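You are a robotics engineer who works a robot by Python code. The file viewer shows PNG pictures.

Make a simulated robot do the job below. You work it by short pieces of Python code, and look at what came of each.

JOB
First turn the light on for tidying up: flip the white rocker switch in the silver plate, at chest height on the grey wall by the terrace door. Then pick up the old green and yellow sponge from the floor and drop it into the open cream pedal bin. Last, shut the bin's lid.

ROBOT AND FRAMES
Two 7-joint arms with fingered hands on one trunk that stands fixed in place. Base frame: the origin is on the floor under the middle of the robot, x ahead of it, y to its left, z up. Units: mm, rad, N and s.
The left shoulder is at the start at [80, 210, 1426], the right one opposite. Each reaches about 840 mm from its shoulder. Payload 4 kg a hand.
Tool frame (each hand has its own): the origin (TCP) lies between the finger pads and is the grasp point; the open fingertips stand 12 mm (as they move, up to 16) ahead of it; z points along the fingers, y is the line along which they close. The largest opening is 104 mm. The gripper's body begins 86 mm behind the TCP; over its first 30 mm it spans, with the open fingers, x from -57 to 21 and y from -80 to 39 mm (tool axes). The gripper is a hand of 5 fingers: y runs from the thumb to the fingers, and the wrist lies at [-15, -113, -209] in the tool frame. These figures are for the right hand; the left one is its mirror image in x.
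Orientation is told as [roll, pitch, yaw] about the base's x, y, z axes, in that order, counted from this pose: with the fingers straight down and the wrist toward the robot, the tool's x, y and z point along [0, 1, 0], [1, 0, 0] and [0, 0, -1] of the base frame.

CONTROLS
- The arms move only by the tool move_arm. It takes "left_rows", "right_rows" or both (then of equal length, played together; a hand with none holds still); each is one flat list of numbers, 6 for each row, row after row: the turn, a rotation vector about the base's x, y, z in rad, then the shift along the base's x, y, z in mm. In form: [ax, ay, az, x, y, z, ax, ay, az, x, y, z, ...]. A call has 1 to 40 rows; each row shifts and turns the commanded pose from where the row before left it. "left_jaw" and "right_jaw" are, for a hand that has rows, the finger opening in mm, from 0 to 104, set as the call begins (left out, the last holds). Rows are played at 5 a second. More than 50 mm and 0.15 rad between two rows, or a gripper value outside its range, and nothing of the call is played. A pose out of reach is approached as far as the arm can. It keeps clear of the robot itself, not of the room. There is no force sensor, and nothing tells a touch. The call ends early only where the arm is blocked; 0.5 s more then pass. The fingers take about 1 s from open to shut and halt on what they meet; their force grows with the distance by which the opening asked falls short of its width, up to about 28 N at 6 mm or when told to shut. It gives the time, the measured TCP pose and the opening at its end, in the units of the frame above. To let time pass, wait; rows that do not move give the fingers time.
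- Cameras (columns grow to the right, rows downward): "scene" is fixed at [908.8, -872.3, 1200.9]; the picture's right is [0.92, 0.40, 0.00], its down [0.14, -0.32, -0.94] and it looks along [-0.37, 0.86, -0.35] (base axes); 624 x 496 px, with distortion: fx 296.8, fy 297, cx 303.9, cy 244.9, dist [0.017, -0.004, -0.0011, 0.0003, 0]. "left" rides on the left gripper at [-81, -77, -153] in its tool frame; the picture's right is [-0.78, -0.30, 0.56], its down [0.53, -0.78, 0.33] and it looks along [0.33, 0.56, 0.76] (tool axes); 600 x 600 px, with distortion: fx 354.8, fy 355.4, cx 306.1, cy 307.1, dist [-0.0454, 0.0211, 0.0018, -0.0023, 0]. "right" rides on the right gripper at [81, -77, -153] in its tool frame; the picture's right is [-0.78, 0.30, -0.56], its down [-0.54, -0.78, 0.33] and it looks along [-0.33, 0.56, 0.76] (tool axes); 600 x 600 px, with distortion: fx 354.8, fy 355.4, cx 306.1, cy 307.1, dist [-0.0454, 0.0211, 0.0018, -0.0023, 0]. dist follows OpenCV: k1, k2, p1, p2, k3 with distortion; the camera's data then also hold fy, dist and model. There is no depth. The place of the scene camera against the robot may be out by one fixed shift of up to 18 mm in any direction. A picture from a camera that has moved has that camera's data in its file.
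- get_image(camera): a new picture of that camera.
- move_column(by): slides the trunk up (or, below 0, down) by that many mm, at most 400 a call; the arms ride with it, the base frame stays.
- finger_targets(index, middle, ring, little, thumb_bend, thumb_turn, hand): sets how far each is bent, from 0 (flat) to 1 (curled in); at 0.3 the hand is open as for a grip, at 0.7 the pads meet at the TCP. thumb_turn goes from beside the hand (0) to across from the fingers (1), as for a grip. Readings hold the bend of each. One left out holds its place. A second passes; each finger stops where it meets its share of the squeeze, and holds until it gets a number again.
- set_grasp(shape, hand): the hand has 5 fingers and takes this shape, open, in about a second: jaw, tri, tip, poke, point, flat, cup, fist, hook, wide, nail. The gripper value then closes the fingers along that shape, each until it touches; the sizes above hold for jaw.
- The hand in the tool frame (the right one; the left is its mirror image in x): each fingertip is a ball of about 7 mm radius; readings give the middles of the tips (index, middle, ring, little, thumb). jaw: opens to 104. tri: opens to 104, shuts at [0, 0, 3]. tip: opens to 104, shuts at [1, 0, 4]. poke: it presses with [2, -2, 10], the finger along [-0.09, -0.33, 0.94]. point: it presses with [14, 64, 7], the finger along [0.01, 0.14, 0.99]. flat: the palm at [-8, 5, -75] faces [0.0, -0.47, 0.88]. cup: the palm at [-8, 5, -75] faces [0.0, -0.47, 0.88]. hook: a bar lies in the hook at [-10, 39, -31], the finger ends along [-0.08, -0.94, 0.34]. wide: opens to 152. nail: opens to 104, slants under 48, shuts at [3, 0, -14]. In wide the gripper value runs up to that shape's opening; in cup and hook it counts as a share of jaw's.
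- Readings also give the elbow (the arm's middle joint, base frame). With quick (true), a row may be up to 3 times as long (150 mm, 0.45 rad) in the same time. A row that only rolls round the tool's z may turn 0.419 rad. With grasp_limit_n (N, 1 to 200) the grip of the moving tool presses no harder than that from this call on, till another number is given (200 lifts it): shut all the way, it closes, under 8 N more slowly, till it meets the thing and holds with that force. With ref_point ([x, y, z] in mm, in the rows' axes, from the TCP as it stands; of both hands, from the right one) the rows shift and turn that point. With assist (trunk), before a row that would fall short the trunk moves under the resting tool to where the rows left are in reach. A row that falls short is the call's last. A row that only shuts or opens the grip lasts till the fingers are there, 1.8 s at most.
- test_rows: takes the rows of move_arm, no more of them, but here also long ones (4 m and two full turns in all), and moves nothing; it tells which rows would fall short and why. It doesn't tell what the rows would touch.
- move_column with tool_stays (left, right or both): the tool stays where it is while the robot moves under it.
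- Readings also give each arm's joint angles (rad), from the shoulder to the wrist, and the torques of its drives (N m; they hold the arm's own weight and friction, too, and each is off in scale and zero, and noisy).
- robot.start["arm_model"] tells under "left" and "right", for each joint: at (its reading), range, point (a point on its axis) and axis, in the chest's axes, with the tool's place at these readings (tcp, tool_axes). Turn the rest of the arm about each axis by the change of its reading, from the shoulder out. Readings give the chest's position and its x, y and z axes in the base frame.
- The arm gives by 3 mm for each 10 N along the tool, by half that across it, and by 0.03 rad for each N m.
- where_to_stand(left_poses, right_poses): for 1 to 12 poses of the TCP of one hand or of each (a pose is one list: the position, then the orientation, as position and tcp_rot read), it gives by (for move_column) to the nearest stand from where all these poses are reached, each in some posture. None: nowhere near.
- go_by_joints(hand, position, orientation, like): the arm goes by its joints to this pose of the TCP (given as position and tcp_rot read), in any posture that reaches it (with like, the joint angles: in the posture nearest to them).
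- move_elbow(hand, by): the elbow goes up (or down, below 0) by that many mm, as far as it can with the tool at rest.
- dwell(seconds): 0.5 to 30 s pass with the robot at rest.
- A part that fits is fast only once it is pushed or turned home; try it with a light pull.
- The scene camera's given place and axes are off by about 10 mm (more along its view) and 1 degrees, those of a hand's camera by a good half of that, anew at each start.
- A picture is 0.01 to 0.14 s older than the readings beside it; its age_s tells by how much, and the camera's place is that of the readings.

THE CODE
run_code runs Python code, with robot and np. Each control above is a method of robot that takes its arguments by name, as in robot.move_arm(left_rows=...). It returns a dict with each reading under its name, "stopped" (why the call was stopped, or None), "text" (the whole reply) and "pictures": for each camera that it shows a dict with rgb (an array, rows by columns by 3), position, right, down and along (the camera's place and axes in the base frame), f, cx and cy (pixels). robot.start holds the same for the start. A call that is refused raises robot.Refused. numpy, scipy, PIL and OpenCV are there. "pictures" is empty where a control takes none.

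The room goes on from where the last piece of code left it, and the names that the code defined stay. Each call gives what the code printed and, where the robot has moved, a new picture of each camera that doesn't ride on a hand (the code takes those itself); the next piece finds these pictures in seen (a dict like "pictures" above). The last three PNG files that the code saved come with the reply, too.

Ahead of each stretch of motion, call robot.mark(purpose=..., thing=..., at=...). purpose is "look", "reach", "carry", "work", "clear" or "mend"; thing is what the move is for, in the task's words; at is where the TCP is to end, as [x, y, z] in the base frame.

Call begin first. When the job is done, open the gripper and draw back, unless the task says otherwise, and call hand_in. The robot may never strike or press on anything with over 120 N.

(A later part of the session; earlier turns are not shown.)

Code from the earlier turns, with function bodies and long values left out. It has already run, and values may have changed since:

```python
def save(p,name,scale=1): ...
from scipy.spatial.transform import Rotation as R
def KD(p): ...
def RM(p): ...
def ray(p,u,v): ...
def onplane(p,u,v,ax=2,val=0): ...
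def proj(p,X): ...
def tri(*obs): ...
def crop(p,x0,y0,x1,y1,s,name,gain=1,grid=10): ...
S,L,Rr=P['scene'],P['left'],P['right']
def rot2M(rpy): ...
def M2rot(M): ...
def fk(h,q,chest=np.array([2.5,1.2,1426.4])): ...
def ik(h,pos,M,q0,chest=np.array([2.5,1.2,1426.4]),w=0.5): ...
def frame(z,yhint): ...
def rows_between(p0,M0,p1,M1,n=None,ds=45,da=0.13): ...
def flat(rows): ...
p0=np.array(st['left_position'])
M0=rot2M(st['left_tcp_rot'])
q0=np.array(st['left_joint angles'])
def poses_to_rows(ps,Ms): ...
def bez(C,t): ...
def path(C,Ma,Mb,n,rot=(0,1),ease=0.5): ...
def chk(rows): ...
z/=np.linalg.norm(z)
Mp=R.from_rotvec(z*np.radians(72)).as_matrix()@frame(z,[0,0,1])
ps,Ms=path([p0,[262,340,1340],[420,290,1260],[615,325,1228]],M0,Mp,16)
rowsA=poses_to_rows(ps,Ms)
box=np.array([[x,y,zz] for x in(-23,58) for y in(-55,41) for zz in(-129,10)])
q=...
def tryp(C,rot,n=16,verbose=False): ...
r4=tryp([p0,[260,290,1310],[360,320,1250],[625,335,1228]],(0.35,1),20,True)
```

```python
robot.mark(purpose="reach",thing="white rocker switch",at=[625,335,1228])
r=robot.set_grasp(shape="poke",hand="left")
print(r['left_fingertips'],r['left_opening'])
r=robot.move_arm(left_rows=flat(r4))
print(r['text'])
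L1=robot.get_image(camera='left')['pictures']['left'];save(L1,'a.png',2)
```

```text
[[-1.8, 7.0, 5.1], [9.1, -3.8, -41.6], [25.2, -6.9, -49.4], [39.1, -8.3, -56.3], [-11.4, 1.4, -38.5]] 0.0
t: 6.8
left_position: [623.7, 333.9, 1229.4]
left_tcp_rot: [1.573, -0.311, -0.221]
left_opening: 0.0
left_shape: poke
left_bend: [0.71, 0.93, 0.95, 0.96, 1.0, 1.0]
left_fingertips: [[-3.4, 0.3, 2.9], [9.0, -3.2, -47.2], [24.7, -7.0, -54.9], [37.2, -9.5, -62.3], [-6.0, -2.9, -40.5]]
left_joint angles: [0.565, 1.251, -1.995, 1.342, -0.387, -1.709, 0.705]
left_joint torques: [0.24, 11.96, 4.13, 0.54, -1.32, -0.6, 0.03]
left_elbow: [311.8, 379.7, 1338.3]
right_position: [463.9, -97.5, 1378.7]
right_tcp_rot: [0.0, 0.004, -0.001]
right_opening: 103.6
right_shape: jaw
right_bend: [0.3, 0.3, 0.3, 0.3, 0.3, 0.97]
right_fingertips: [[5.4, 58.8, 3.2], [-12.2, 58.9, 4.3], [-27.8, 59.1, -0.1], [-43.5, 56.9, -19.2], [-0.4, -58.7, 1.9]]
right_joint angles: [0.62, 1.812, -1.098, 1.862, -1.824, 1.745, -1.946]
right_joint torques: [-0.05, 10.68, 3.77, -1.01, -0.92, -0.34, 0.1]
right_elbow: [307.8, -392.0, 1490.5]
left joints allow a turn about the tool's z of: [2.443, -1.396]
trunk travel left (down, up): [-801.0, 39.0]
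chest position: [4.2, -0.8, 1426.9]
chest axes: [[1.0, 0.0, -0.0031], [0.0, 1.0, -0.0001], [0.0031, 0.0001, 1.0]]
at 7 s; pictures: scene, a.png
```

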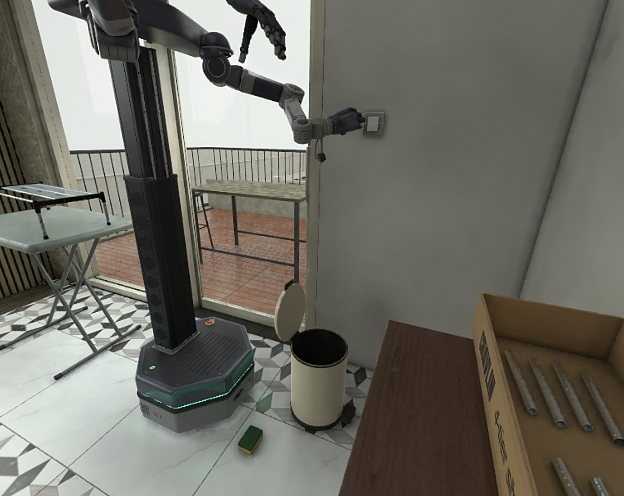

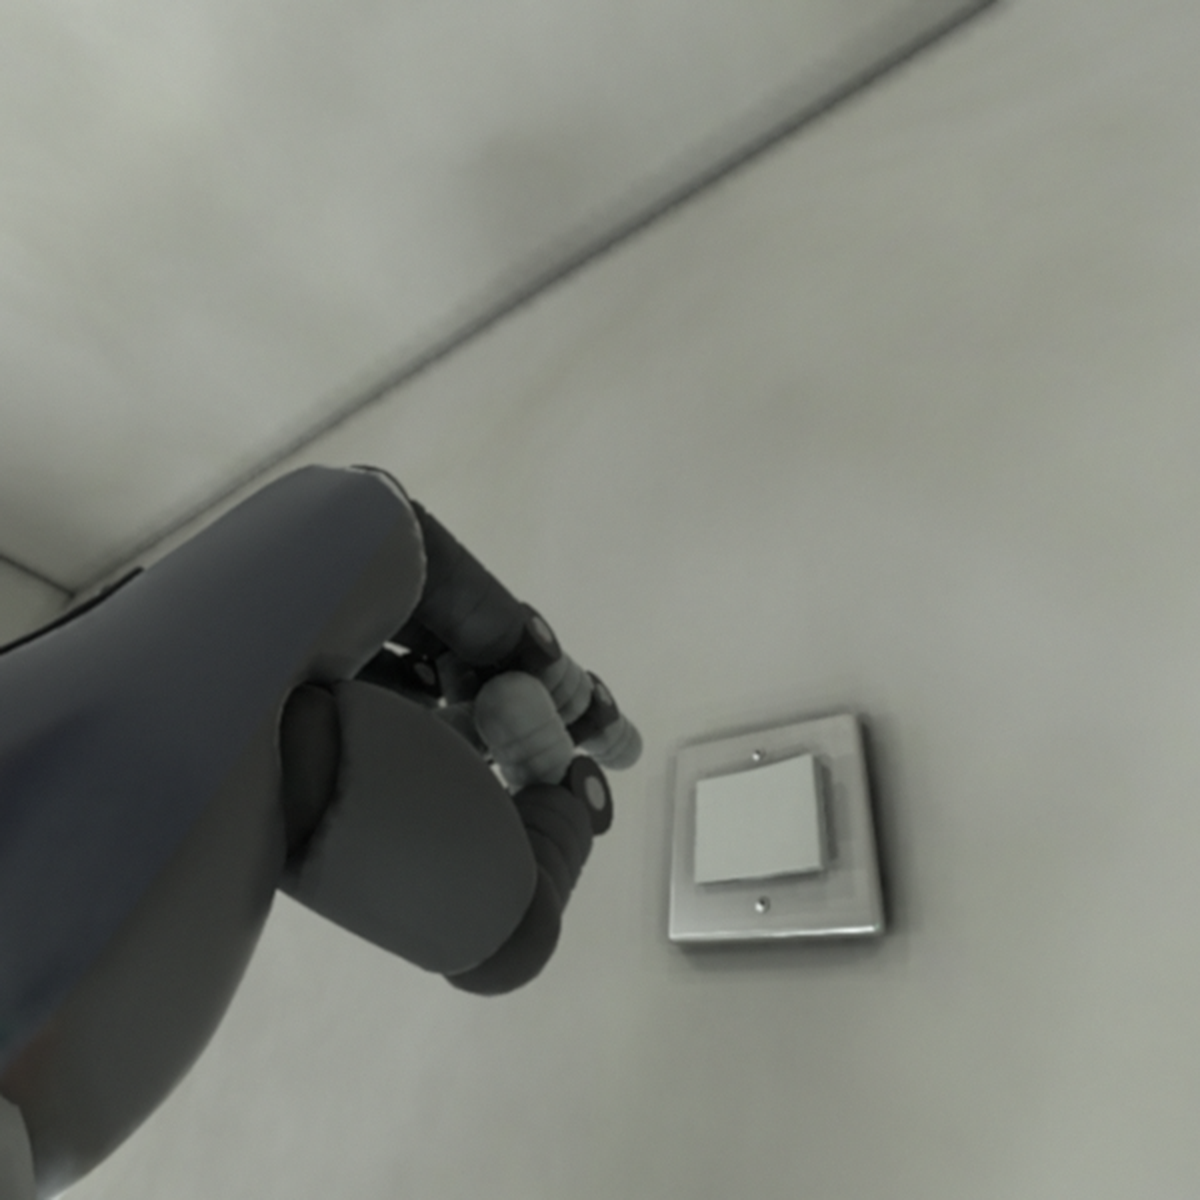

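```python
crop(L1,320,340,460,490,7,'a.png',1.2)
# image right = down in world ; image down = -x
c={'tl':((347.8,440.8),(299,93.5),(367.8,116.2)),'tr':((348,390),(290,79),(378.4,116)),'bl':((410.5,434),(327.5,122),(366.7,130.4)),'br':((405.5,377),(318,108),(376.7,130.4))}
for k,(a,b,s) in c.items(): print(k,tri((L1,*a),(L,*b)),tri((L1,*a),(S,*s)))
print('screwL',tri((L1,381,452.5),(L,313,116)),tri((L1,381,452.5),(S,365,123)))
print('screwR',tri((L1,379,377.5),(L,293,95)),tri((L1,379,377.5),(S,380.3,123)))
print('plate tl',tri((L1,334.5,470),(L,290,99)),'bl',tri((L1,441,466),(L,330,146)))
pl=np.array(r['left_position']);Ml=rot2M(r['left_tcp_rot'])
tip=pl+Ml@np.array(r['left_fingertips'][0]);print(tip,proj(L1,tip),proj(S,tip))
```

```text
tl (array([ 629.545,  458.568, 1272.388]), [2.6, 2.6]) (array([ 624.419,  446.283, 1262.652]), [0.4, 0.4])
tr (array([ 672.98 ,  457.761, 1272.047]), [2.3, 2.3]) (array([ 666.745,  446.857, 1262.926]), [0.9, 0.9])
bl (array([ 627.907,  450.901, 1217.534]), [3.5, 3.5]) (array([ 624.121,  443.055, 1210.145]), [1.8, 1.8])
br (array([ 671.627,  450.296, 1216.471]), [2.4, 2.4]) (array([ 665.833,  440.737, 1209.675]), [1.4, 1.4])
screwL (array([ 618.832,  460.504, 1244.363]), [2.6, 2.6]) (array([ 614.389,  449.606, 1237.138]), [0.1, 0.1])
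screwR (array([ 684.648,  467.356, 1247.069]), [3.1, 3.1]) (array([ 675.725,  453.053, 1237.085]), [0.9, 0.9])
plate tl (array([ 609.004,  468.553, 1287.722]), [0.6, 0.6]) bl (array([ 607.909,  465.198, 1201.722]), [2.8, 2.8])
[ 625.629  336.447 1226.261] [[309.985 373.735]] [[361.172 125.272]]
at 7 s; pictures: a.png
```

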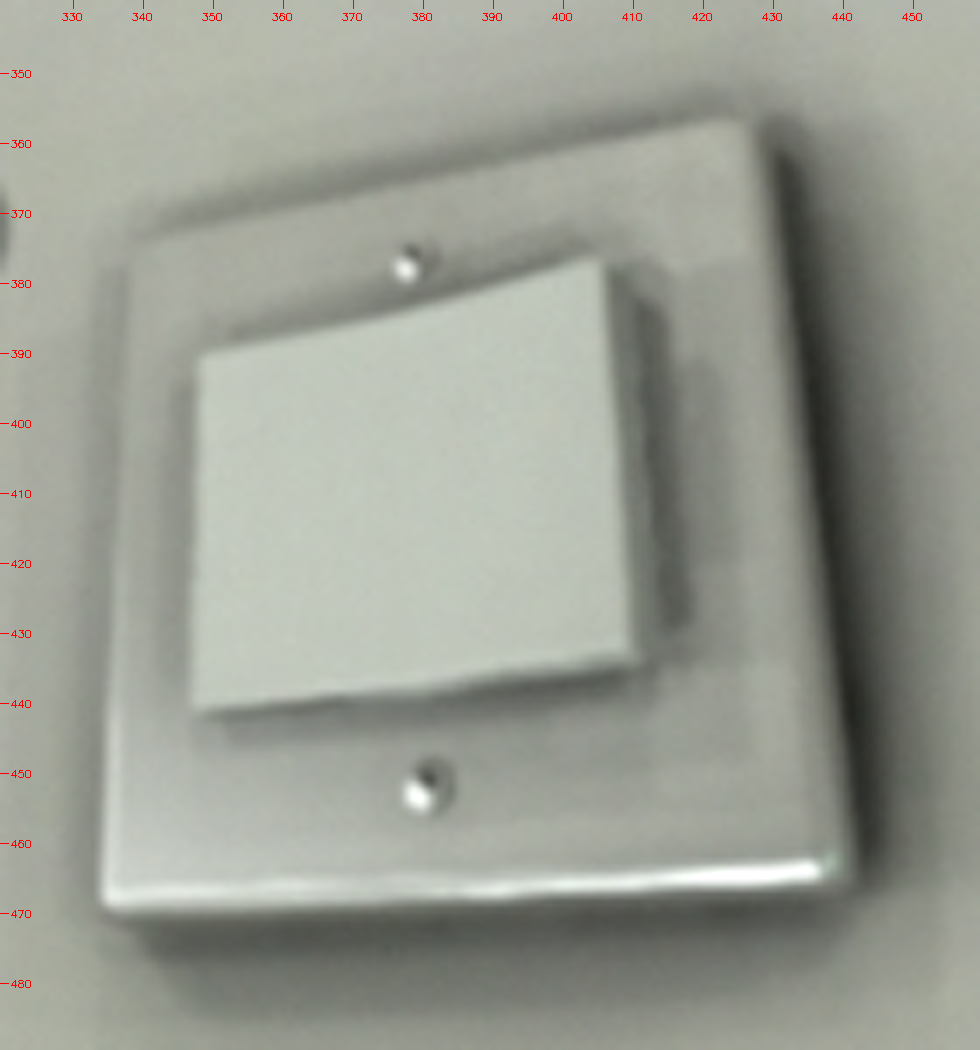

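```python
tipo=Ml@np.array(r['left_fingertips'][0])
pre=np.array([649.5,432,1226])-tipo
end=np.array([649.5,453,1226])-tipo
robot.mark(purpose="reach",thing="white rocker switch",at=list(map(float,pre)))
ps,Ms=path([pl,[pre[0],385,pre[2]],pre],Ml,Ml,5,ease=0.3)
r=robot.move_arm(left_rows=flat(poses_to_rows(ps,Ms)))
L2=robot.get_image(camera='left')['pictures']['left']
print(r['left_position'],r['left_joint torques'],r['left_fingertips'][0],r['stopped'])
crop(L2,220,260,480,520,4,'a.png',1.2,20)
```

```text
[647.2, 428.8, 1228.5] [0.28, 12.62, 4.64, 0.05, -1.06, -0.67, 0.03] [-3.4, 0.3, 2.9] None
at 9 s; pictures: scene, a.png
```

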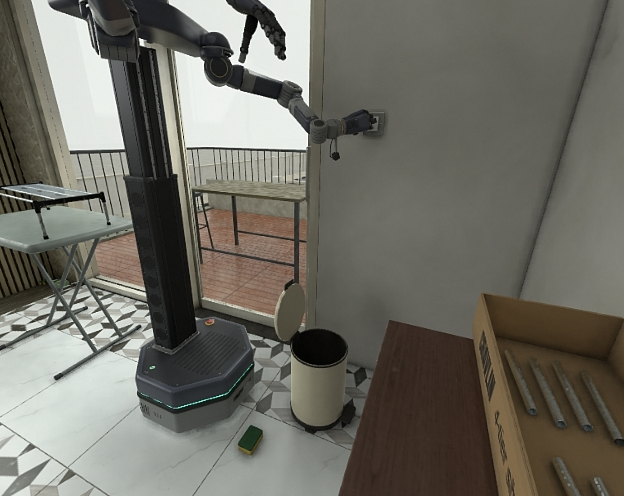

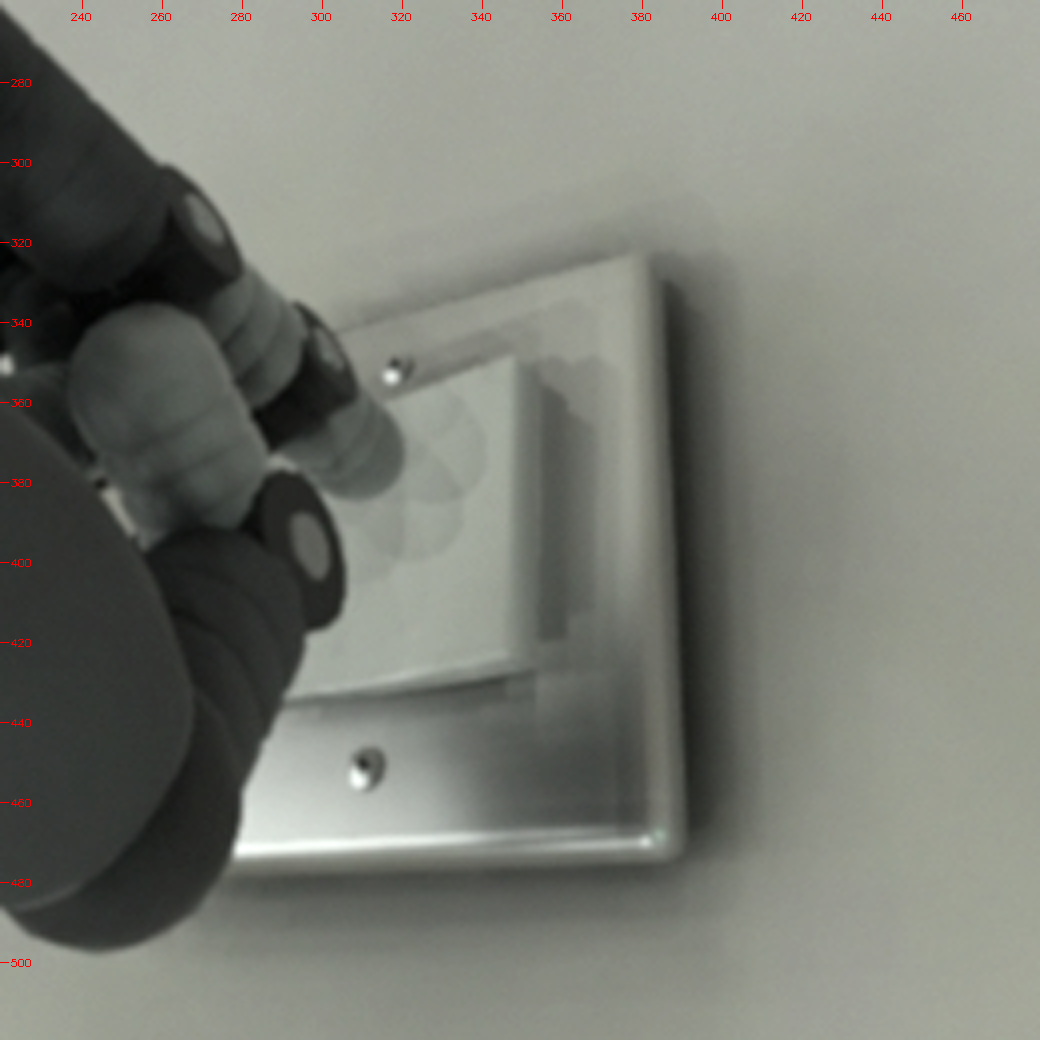

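```python
print('bl',tri((L1,410.5,434),(L2,349,424.5)),tri((L,327.5,122),(L2,349,424.5)))
print('br',tri((L1,405.5,377),(L2,348.5,349)),tri((L,318,108),(L2,348.5,349)))
print('screwL',tri((L1,381,452),(L2,311,451.5)),'screwR',tri((L1,379,377.5),(L2,319,352)))
pl=np.array(r['left_position'])
print(pl+tipo)
```

```text
bl (array([ 624.549,  446.423, 1212.84 ]), [0.2, 0.2]) (array([ 628.373,  451.018, 1218.125]), [2.9, 2.9])
br (array([ 667.118,  445.319, 1212.795]), [0.4, 0.4]) (array([ 671.315,  450.253, 1217.496]), [1.8, 1.8])
screwL (array([ 615.513,  452.869, 1238.61 ]), [0.1, 0.1]) screwR (array([ 675.672,  454.245, 1238.553]), [0.3, 0.3])
[ 649.129  431.347 1225.361]
at 9 s; pictures: none, as the robot has not moved
```

```python
end=np.array([647,450.5,1222])-tipo
robot.mark(purpose="work",thing="white rocker switch",at=list(map(float,end)))
d=end-pl
rows=[[0,0,0,d[0],7,d[2]]]+[[0,0,0,0,(d[1]-7)/3,0]]*3
r=robot.move_arm(left_rows=flat(rows))
L3=robot.get_image(camera='left')['pictures']['left']
print(end,r['left_position'],r['left_joint torques'],r['left_fingertips'][0],r['stopped'])
crop(L3,200,240,460,500,4,'a.png',1.0,20)
```

```text
[ 645.071  447.953 1225.139] [646.9, 447.2, 1225.8] [0.31, 12.84, 4.17, -0.33, -1.13, -0.79, 0.1] [-3.4, 0.3, 2.9] None
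at 10 s; pictures: scene, a.png
```

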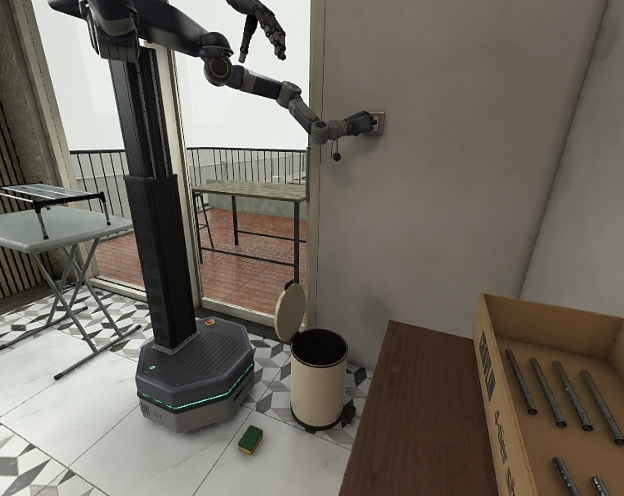

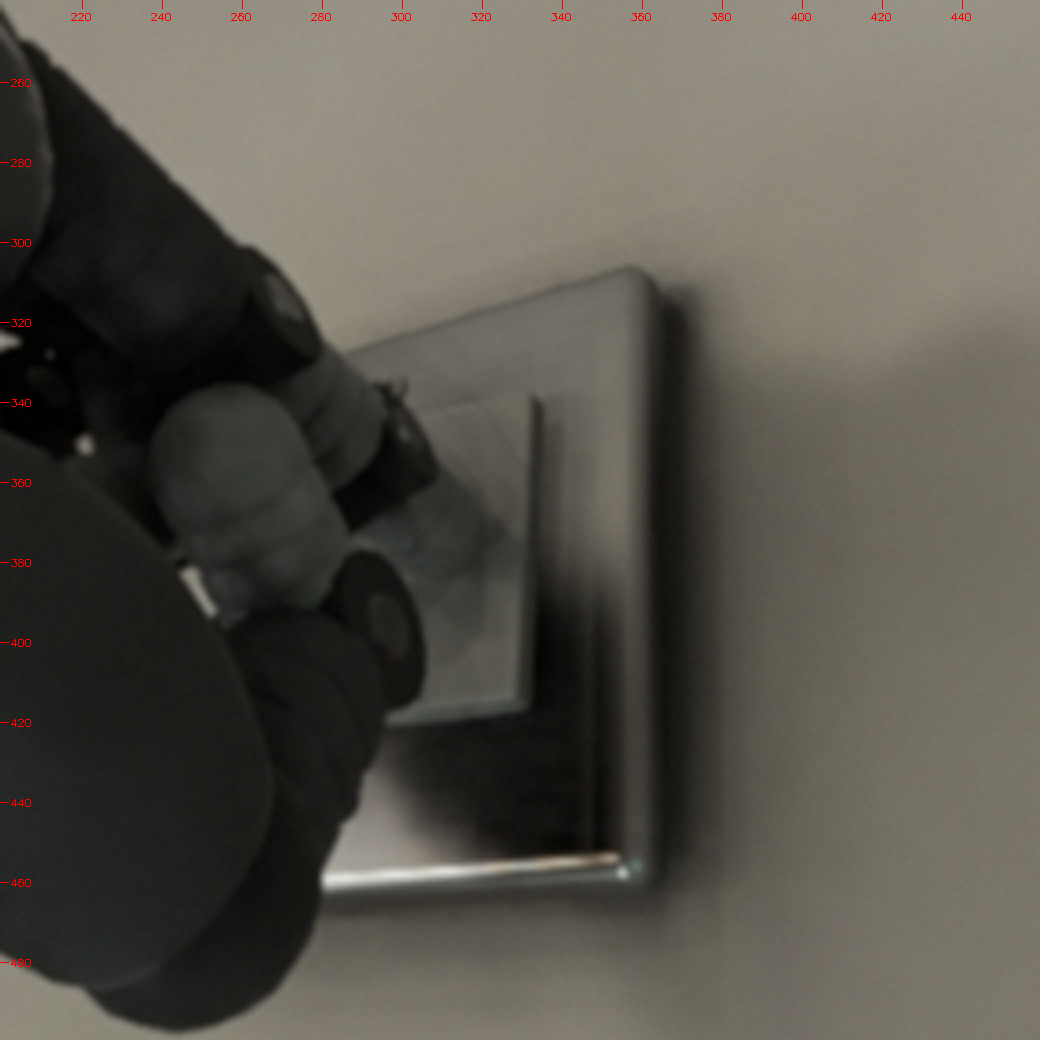

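```python
S1=seen['scene']
print('handle',tri((L,397,371),(S,307,147)),tri((L,452,398),(S,306,200)))
for uv in [(500,442),(560,540),(497,428),(590,590)]: print(onplane(L,*uv))
print('base top',tri((Rr,45,515),(S,229,393)),tri((Rr,0,497),(S,252,362)))
# lid ellipse in scene
lidS=[(295,283),(302,290),(304.7,305),(302.5,320),(296,331),(285,340.5),(278,336),(274,320),(277,304),(285,290)]
for x in (400,420,440):
    print(x,[tuple(onplane(S,u,v,0,x)[1:].round()) for u,v in lidS])
print('lid right edge',tri((Rr,40,431),(S,275,322)),'left edge',tri((L,573,331),(S,304.7,305)))
for dx,yaw,pit in [(0,0,0),(0,0,0.17),(0,0.2,0.17),(0,0,0.26),(0,1.57,0)]:
    print(yaw,pit,robot.where_to_stand(right_poses=[[378,-135,18,0,pit,yaw],[575,120,400,0,0,1.3]])['text'])
print(rot2M([0,0.17,0]).T)
```

```text
handle (array([ 322.559,  533.973, 1136.486]), [3.0, 3.0]) (array([324.209, 530.432, 877.838]), [7.3, 7.3])
[310.567 581.2     0.   ]
[ -1.245 576.664   0.   ]
[355.757 564.989   0.   ]
[-126.125  577.521    0.   ]
base top (array([245.182, -99.958, 157.269]), [16.8, 16.8]) (array([267.284,  30.363, 221.422]), [5.0, 5.0])
400 [(np.float64(208.0), np.float64(567.0)), (np.float64(286.0), np.float64(491.0)), (np.float64(319.0), np.float64(388.0)), (np.float64(291.0), np.float64(317.0)), (np.float64(212.0), np.float64(304.0)), (np.float64(96.0), np.float64(334.0)), (np.float64(34.0), np.float64(402.0)), (np.float64(6.0), np.float64(499.0)), (np.float64(35.0), np.float64(557.0)), (np.float64(108.0), np.float64(583.0))]
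420 [(np.float64(165.0), np.float64(592.0)), (np.float64(240.0), np.float64(519.0)), (np.float64(272.0), np.float64(420.0)), (np.float64(245.0), np.float64(352.0)), (np.float64(170.0), np.float64(340.0)), (np.float64(58.0), np.float64(368.0)), (np.float64(-2.0), np.float64(434.0)), (np.float64(-29.0), np.float64(527.0)), (np.float64(-0.0), np.float64(582.0)), (np.float64(70.0), np.float64(607.0))]
440 [(np.float64(123.0), np.float64(617.0)), (np.float64(195.0), np.float64(547.0)), (np.float64(226.0), np.float64(452.0)), (np.float64(200.0), np.float64(386.0)), (np.float64(127.0), np.float64(375.0)), (np.float64(20.0), np.float64(402.0)), (np.float64(-37.0), np.float64(465.0)), (np.float64(-63.0), np.float64(554.0)), (np.float64(-36.0), np.float64(607.0)), (np.float64(31.0), np.float64(631.0))]
lid right edge (array([415.219,  25.964, 484.417]), [19.5, 19.5]) left edge (array([434.714, 245.331, 439.877]), [2.9, 2.9])
0 0 by: None
0 0.17 by: -800.0
0.2 0.17 by: -800.0
0 0.26 by: -800.0
1.57 0 by: -800.0
[[ 0.     1.     0.   ]
 [ 0.986  0.    -0.169]
 [-0.169  0.    -0.986]]
at 10 s; pictures: scene
```

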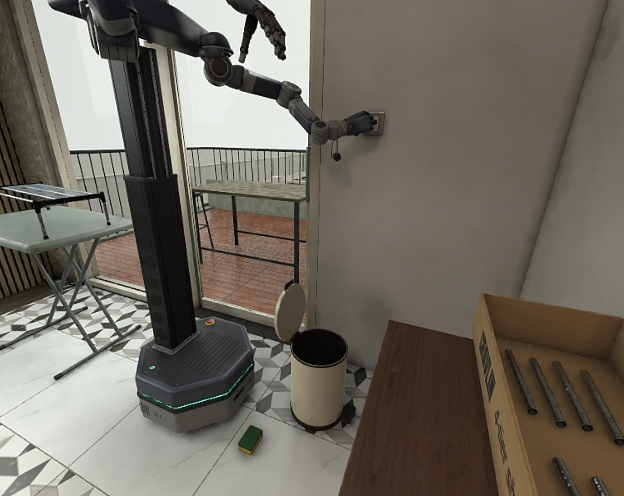

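```python
for x in (365,380):
  for ro,pit,yaw in [(0,0.08,0),(0,0.17,0),(0,0,0.25),(0.2,0,0),(0.3,0,0),(0.4,0,0),(0.2,0.08,0),(0.3,0.08,0),(0.2,0.05,0.1),(0,0,1.57)]:
    print(x,ro,pit,yaw,robot.where_to_stand(right_poses=[[x,-135,18,ro,pit,yaw]])['text'])
print(rot2M([0.3,0,0]).T)
```

```text
365 0 0.08 0 by: None
365 0 0.17 0 by: -700.0
365 0 0 0.25 by: None
365 0.2 0 0 by: None
365 0.3 0 0 by: -700.0
365 0.4 0 0 by: -800.0
365 0.2 0.08 0 by: -700.0
365 0.3 0.08 0 by: -800.0
365 0.2 0.05 0.1 by: -700.0
365 0 0 1.57 by: -800.0
380 0 0.08 0 by: None
380 0 0.17 0 by: -800.0
380 0 0 0.25 by: None
380 0.2 0 0 by: None
380 0.3 0 0 by: -700.0
380 0.4 0 0 by: -800.0
380 0.2 0.08 0 by: -700.0
380 0.3 0.08 0 by: -800.0
380 0.2 0.05 0.1 by: -700.0
380 0 0 1.57 by: -800.0
[[ 0.     0.955  0.296]
 [ 1.     0.     0.   ]
 [ 0.     0.296 -0.955]]
at 10 s; pictures: scene
```

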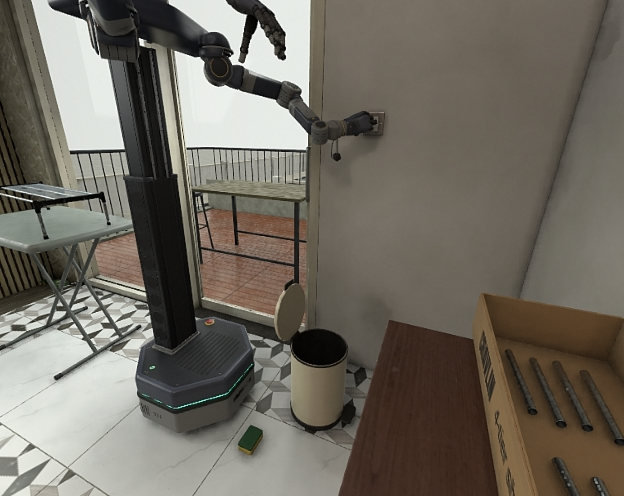

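```python
def st_of(r,h): return np.array(r[h+'_position']),rot2M(r[h+'_tcp_rot']),np.array(r[h+'_joint angles'])
pl,Ml,ql=st_of(r,'left');pr,Mr,qr=st_of(r,'right')
Mg=rot2M([0.27,0.07,0])
Mpark=rot2M([0.5,-0.7,0.0])
psL,MsL=path([pl,[630,330,1226],[560,320,1330],[530,330,1420]],Ml,Mpark,12,rot=(0.2,1),ease=0.4)
psR,MsR=path([pr,[385,-165,1060]],Mr,Mg,12,ease=0.4)
rowsL=poses_to_rows(psL,MsL);rowsR=poses_to_rows(psR,MsR);chk(rowsL);chk(rowsR)
for h,q,ps,Ms in (('left',ql,psL,MsL),('right',qr,psR,MsR)):
    for p,M in zip(ps,Ms):
        q,e=ik(h,p,M,q);_,_,pts=fk(h,q)
        print(h,p.round(),round(e,1),q.round(2),pts[3].round(),pts[5].round())
for zc in (700,730):
    q2,e=ik('right',np.array([378,-135,21]),Mg,q,chest=np.array([2.5,1.2,zc]));print(zc,q2.round(2),e,fk('right',q2,np.array([2.5,1.2,zc]))[2][[3,5]].round())
print(robot.test_rows(left_rows=flat(rowsL),right_rows=flat(rowsR))['text'])
print(robot.test_rows(right_rows=flat(rowsR+rows_between(psR[-1],Mg,[378,-135,21+720],Mg)))['text'])
```

```text
n 12 max step 28.9 max turn 0.131
n 12 max step 33.4 max turn 0.028
left [ 647.  447. 1226.] 0.0 [ 0.75  1.3  -2.05  1.21 -0.42 -1.42  0.83] [ 281.  421. 1356.] [ 491.  268. 1205.]
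left [ 644.  431. 1227.] 0.0 [ 0.73  1.29 -2.04  1.23 -0.41 -1.47  0.81] [ 286.  417. 1354.] [ 488.  251. 1206.]
left [ 639.  411. 1230.] 0.0 [ 0.7   1.29 -2.03  1.27 -0.4  -1.52  0.78] [ 290.  411. 1353.] [ 483.  231. 1209.]
left [ 631.  389. 1237.] 0.0 [ 0.69  1.29 -2.01  1.34 -0.39 -1.58  0.75] [ 294.  408. 1354.] [ 475.  210. 1219.]
left [ 620.  369. 1250.] 0.0 [ 0.72  1.31 -1.95  1.47 -0.36 -1.6   0.76] [ 288.  416. 1358.] [ 458.  195. 1247.]
left [ 607.  352. 1269.] 0.0 [ 0.76  1.33 -1.89  1.61 -0.32 -1.62  0.77] [ 279.  426. 1363.] [ 438.  185. 1280.]
left [ 592.  340. 1291.] 0.0 [ 0.82  1.36 -1.81  1.75 -0.27 -1.62  0.78] [ 267.  438. 1368.] [ 416.  182. 1317.]
left [ 578.  333. 1315.] 0.0 [ 0.88  1.38 -1.71  1.87 -0.2  -1.61  0.78] [ 253.  450. 1372.] [ 395.  186. 1354.]
left [ 565.  329. 1339.] 0.0 [ 0.94  1.39 -1.61  1.97 -0.12 -1.59  0.78] [ 237.  461. 1375.] [ 375.  194. 1389.]
left [ 553.  327. 1363.] 0.0 [ 1.01  1.4  -1.49  2.05 -0.02 -1.56  0.78] [ 221.  470. 1376.] [ 357.  206. 1422.]
left [ 543.  327. 1385.] 0.0 [ 1.06  1.41 -1.37  2.1   0.09 -1.53  0.77] [ 208.  477. 1375.] [ 341.  219. 1450.]
left [ 536.  328. 1404.] 0.0 [ 1.1   1.41 -1.27  2.13  0.2  -1.5   0.76] [ 196.  482. 1375.] [ 329.  232. 1474.]
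left [ 530.  330. 1420.] 0.0 [ 1.13  1.42 -1.18  2.15  0.29 -1.47  0.75] [ 188.  485. 1374.] [ 320.  243. 1493.]
right [ 464.  -97. 1379.] 0.0 [ 0.61  1.81 -1.11  1.84 -1.83  1.74 -1.95] [ 310. -393. 1489.] [ 351. -112. 1588.]
right [ 459. -101. 1360.] 0.0 [ 0.64  1.76 -1.13  1.9  -1.85  1.71 -1.93] [ 306. -402. 1476.] [ 347. -119. 1570.]
right [ 454. -106. 1337.] 0.0 [ 0.68  1.71 -1.16  1.96 -1.89  1.68 -1.91] [ 300. -412. 1459.] [ 343. -128. 1547.]
right [ 447. -112. 1311.] 0.0 [ 0.73  1.64 -1.21  2.03 -1.94  1.63 -1.89] [ 291. -424. 1440.] [ 337. -138. 1521.]
right [ 440. -118. 1282.] 0.0 [ 0.79  1.56 -1.28  2.09 -2.01  1.58 -1.87] [ 278. -436. 1419.] [ 331. -150. 1492.]
right [ 432. -124. 1251.] 0.0 [ 0.85  1.48 -1.37  2.14 -2.09  1.51 -1.86] [ 261. -448. 1396.] [ 325. -162. 1461.]
right [ 424. -131. 1219.] 0.0 [ 0.93  1.4  -1.47  2.18 -2.19  1.43 -1.87] [ 240. -459. 1373.] [ 318. -174. 1429.]
right [ 417. -138. 1188.] 0.0 [ 1.02  1.32 -1.59  2.2  -2.29  1.35 -1.88] [ 216. -468. 1352.] [ 312. -186. 1396.]
right [ 409. -144. 1157.] 0.0 [ 1.1   1.25 -1.72  2.21 -2.39  1.25 -1.9 ] [ 191. -474. 1335.] [ 306. -198. 1365.]
right [ 402. -151. 1128.] 0.0 [ 1.19  1.19 -1.84  2.19 -2.48  1.15 -1.92] [ 166. -478. 1321.] [ 300. -209. 1335.]
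right [ 395. -156. 1101.] 0.0 [ 1.27  1.15 -1.95  2.17 -2.55  1.05 -1.94] [ 145. -480. 1311.] [ 294. -219. 1308.]
right [ 390. -161. 1078.] 0.0 [ 1.33  1.12 -2.03  2.14 -2.61  0.97 -1.95] [ 127. -481. 1304.] [ 289. -228. 1284.]
right [ 385. -165. 1060.] 0.0 [ 1.38  1.1  -2.1   2.1  -2.64  0.9  -1.97] [ 115. -480. 1299.] [ 286. -235. 1265.]
700 [ 1.59  0.26 -2.16  0.96 -2.86  0.21 -2.65] 0.0064818832071994225 [[  62. -297.  413.]
 [ 279. -205.  226.]]
730 [ 1.27  0.24 -1.91  0.76 -2.86  0.09 -2.59] 0.0054399082310762825 [[  86. -290.  440.]
 [ 279. -205.  226.]]
every row is in reach
left fingertips at the last pose, as now bent (base frame): [[533.0, 330.0, 1417.0], [497.0, 317.0, 1453.0], [485.0, 327.0, 1461.0], [476.0, 334.0, 1469.0], [505.0, 306.0, 1443.0]]
right fingertips at the last pose, as now bent (base frame): [[441.0, -160.0, 1055.0], [442.0, -176.0, 1050.0], [442.0, -194.0, 1049.0], [441.0, -213.0, 1064.0], [324.0, -166.0, 1062.0]]
every row is in reach
right fingertips at the last pose, as now bent (base frame): [[434.0, -130.0, 736.0], [435.0, -146.0, 731.0], [435.0, -163.0, 730.0], [433.0, -183.0, 744.0], [317.0, -136.0, 743.0]]
at 10 s; pictures: scene
```

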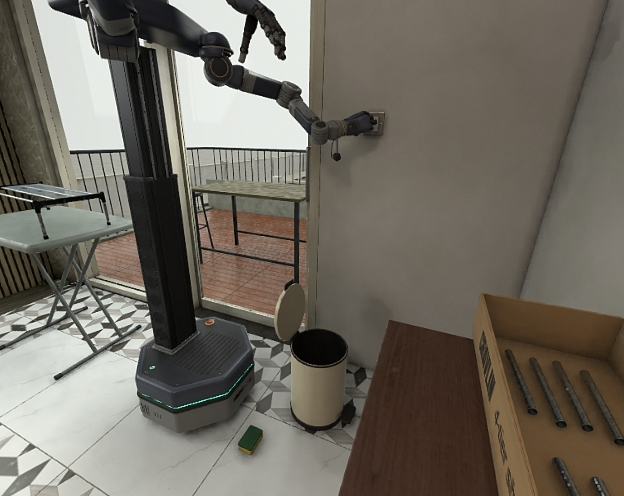

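```python
Mpark=rot2M([0.25,-0.7,0.0])
psL,MsL=path([pl,[630,330,1226],[560,320,1330],[540,335,1430]],Ml,Mpark,14,rot=(0.18,1),ease=0.35)
rowsL=poses_to_rows(psL,MsL);chk(rowsL)
t=robot.test_rows(left_rows=flat(rowsL))['text'];print(t.split('\n')[0])
if t.startswith('every'):
    robot.mark(purpose="clear",thing="white rocker switch",at=[540,335,1430])
    r=robot.move_arm(left_rows=flat(rowsL));print(r['text'])
    S2=robot.get_image(camera='scene')['pictures']['scene']
    crop(S2,345,95,405,155,10,'a.png',1.4)
```

```text
n 14 max step 24.7 max turn 0.131
every row is in reach
t: 13.4
left_position: [539.2, 336.3, 1430.4]
left_tcp_rot: [0.249, -0.699, 0.002]
left_opening: 0.0
left_shape: poke
left_bend: [0.71, 0.93, 0.95, 0.96, 1.0, 1.0]
left_fingertips: [[-2.0, 1.1, 2.9], [9.0, -3.2, -47.2], [24.7, -7.0, -54.9], [37.2, -9.5, -62.3], [-6.0, -2.9, -40.5]]
left_joint angles: [1.312, 1.47, -1.094, 2.086, 0.627, -1.169, 0.756]
left_joint torques: [-0.19, 8.94, 4.98, -1.2, -1.03, 0.75, -0.03]
left_elbow: [137.6, 502.6, 1384.1]
right_position: [464.0, -96.7, 1378.8]
right_tcp_rot: [0.0, 0.004, -0.001]
right_opening: 103.6
right_shape: jaw
right_bend: [0.3, 0.3, 0.3, 0.3, 0.3, 0.97]
right_fingertips: [[5.4, 58.8, 3.2], [-12.2, 58.9, 4.3], [-27.8, 59.1, -0.1], [-43.5, 56.9, -19.2], [-0.4, -58.7, 1.9]]
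right_joint angles: [0.618, 1.815, -1.094, 1.854, -1.82, 1.747, -1.951]
right_joint torques: [0.09, 10.67, 3.73, -1.34, -0.95, -0.34, 0.05]
right_elbow: [308.1, -396.4, 1487.3]
left joints allow a turn about the tool's z of: [1.571, -1.047]
trunk travel left (down, up): [-801.0, 39.0]
chest position: [3.5, 0.2, 1424.4]
chest axes: [[1.0, 0.0, -0.0024], [0.0, 1.0, -0.0006], [0.0024, 0.0006, 1.0]]
at 13 s; pictures: scene, a.png
```

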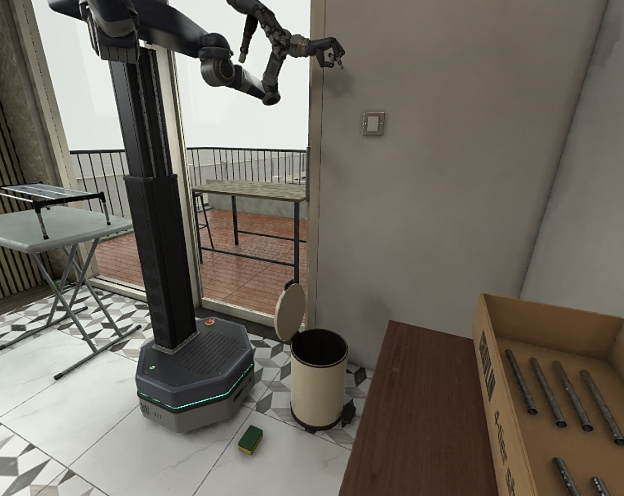

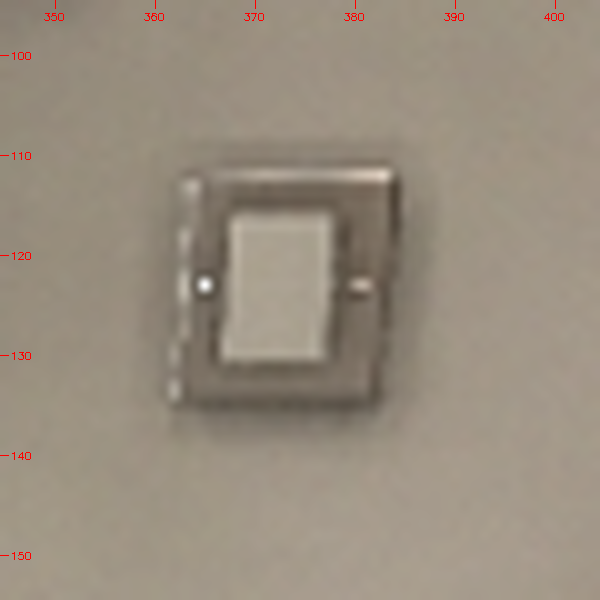

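```python
robot.mark(purpose="reach",thing="green and yellow sponge",at=[464,-97,979])
r=robot.move_column(by=-400)
print(r['stopped'],r['right_position'],r['left_position'],r['left_elbow'],r['chest position'])
R1=robot.get_image(camera='right')['pictures']['right'];save(R1,'a.png',2)
L4=robot.get_image(camera='left')['pictures']['left'];save(L4,'b.png',2)
```

```text
None [462.8, -97.7, 978.9] [537.5, 335.3, 1031.6] [136.7, 503.4, 985.7] [2.0, -0.3, 1026.0]
at 19 s; pictures: scene, a.png, b.png
```

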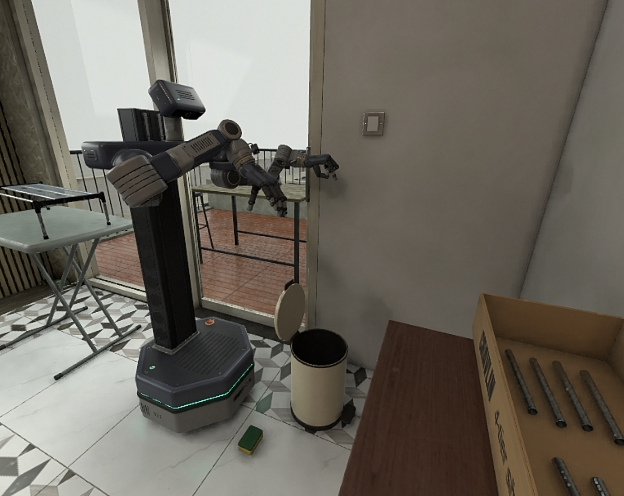

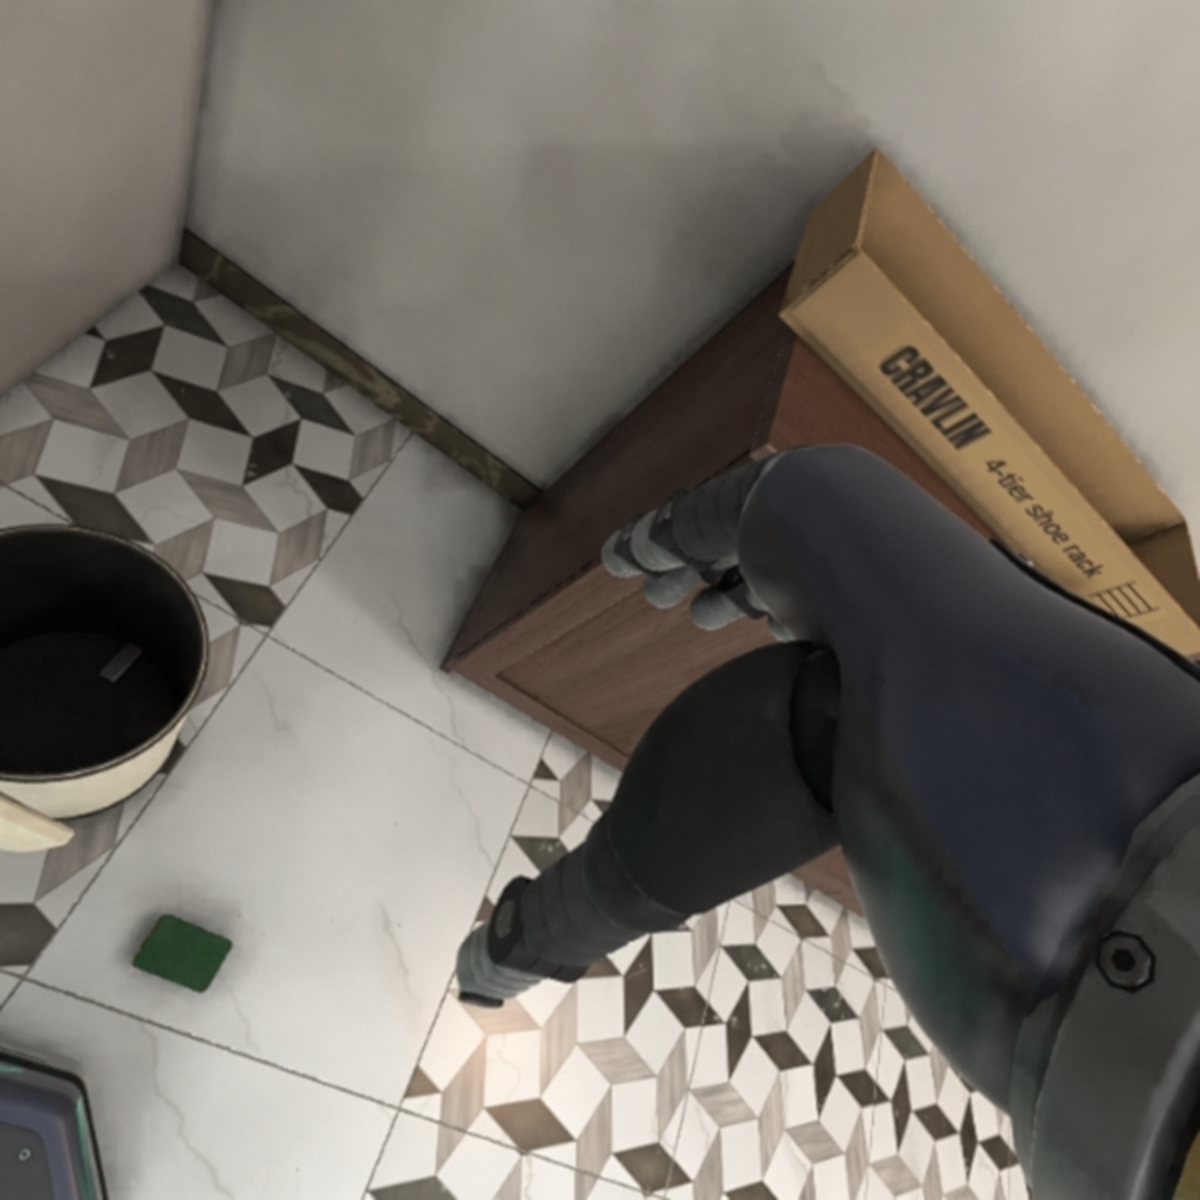

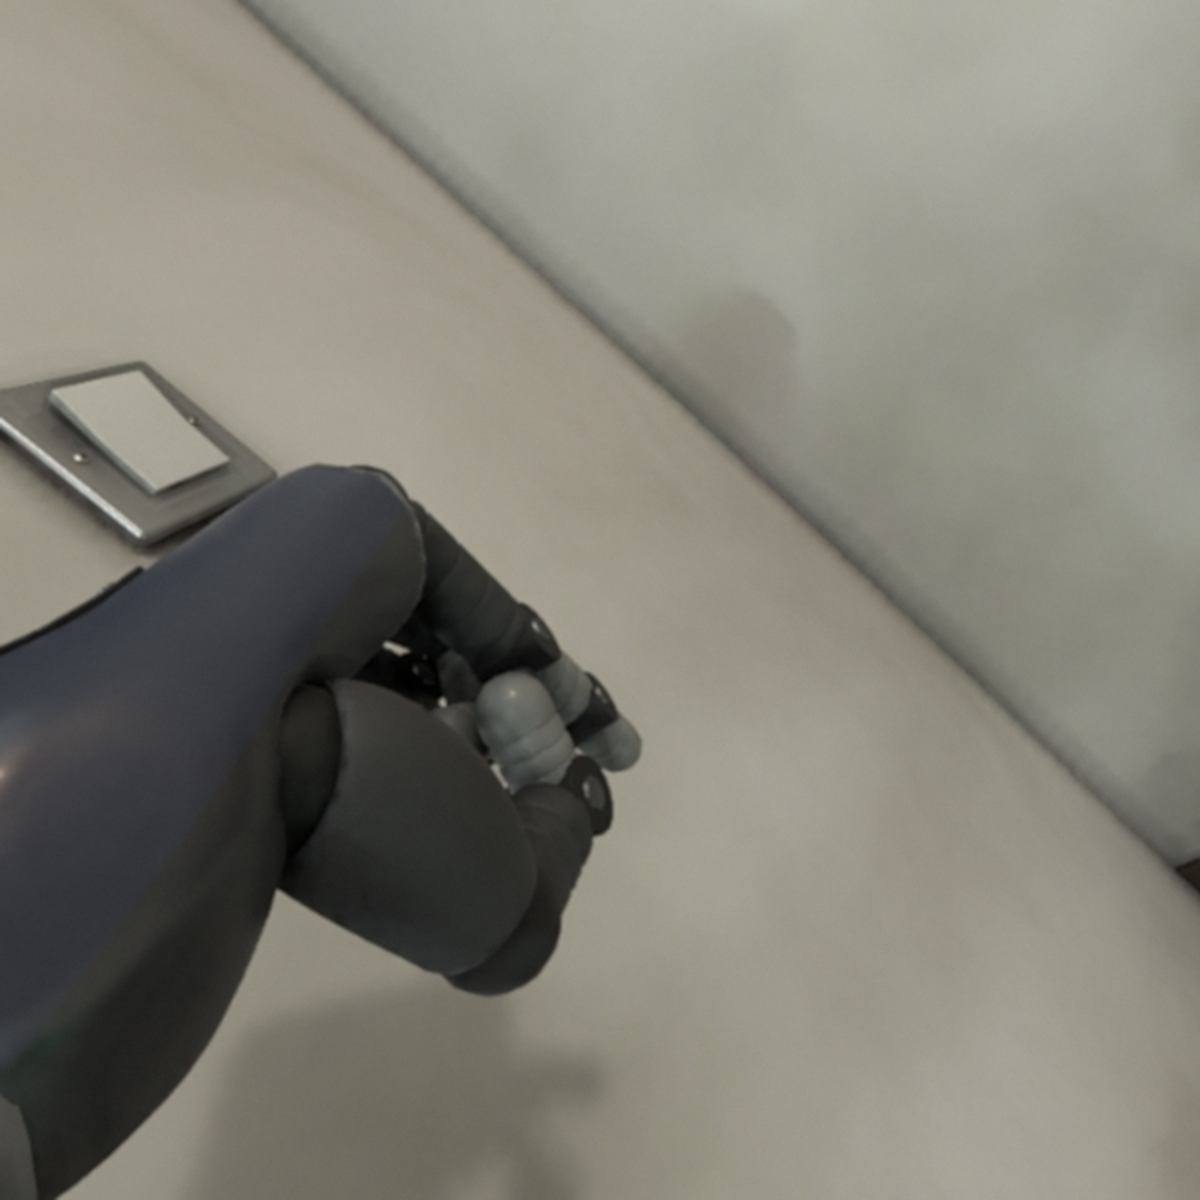

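```python
robot.mark(purpose="reach",thing="green and yellow sponge",at=[463,-98,649])
r=robot.move_column(by=-330)
print(r['text'])
R2=robot.get_image(camera='right')['pictures']['right'];save(R2,'a.png',2)
S3=robot.get_image(camera='scene')['pictures']['scene'];save(S3,'b.png',2)
```

```text
t: 24.3
left_position: [538.6, 336.5, 701.9]
left_tcp_rot: [0.251, -0.701, 0.001]
left_opening: 0.0
left_shape: poke
left_bend: [0.71, 0.93, 0.95, 0.96, 1.0, 1.0]
left_fingertips: [[-2.0, 1.1, 2.9], [9.0, -3.2, -47.2], [24.7, -7.0, -54.9], [37.2, -9.5, -62.3], [-6.0, -2.9, -40.5]]
left_joint angles: [1.309, 1.461, -1.098, 2.086, 0.616, -1.169, 0.754]
left_joint torques: [-0.26, 8.62, 4.71, -1.26, -1.1, 0.68, 0.04]
left_elbow: [142.6, 501.3, 656.6]
right_position: [462.4, -97.9, 648.7]
right_tcp_rot: [0.0, 0.004, -0.001]
right_opening: 103.6
right_shape: jaw
right_bend: [0.3, 0.3, 0.3, 0.3, 0.3, 0.97]
right_fingertips: [[5.4, 58.8, 3.2], [-12.2, 58.9, 4.3], [-27.8, 59.1, -0.1], [-43.5, 56.9, -19.2], [-0.4, -58.7, 1.9]]
right_joint angles: [0.616, 1.81, -1.1, 1.855, -1.827, 1.744, -1.951]
right_joint torques: [-0.03, 10.16, 3.08, -0.95, -1.03, -0.38, 0.07]
right_elbow: [307.9, -393.0, 761.5]
trunk travel left (down, up): [-71.0, 769.0]
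chest position: [2.5, 1.4, 697.2]
chest axes: [[1.0, 0.0, -0.0023], [0.0, 1.0, -0.0006], [0.0023, 0.0006, 1.0]]
at 24 s; pictures: scene, a.png, b.png
```

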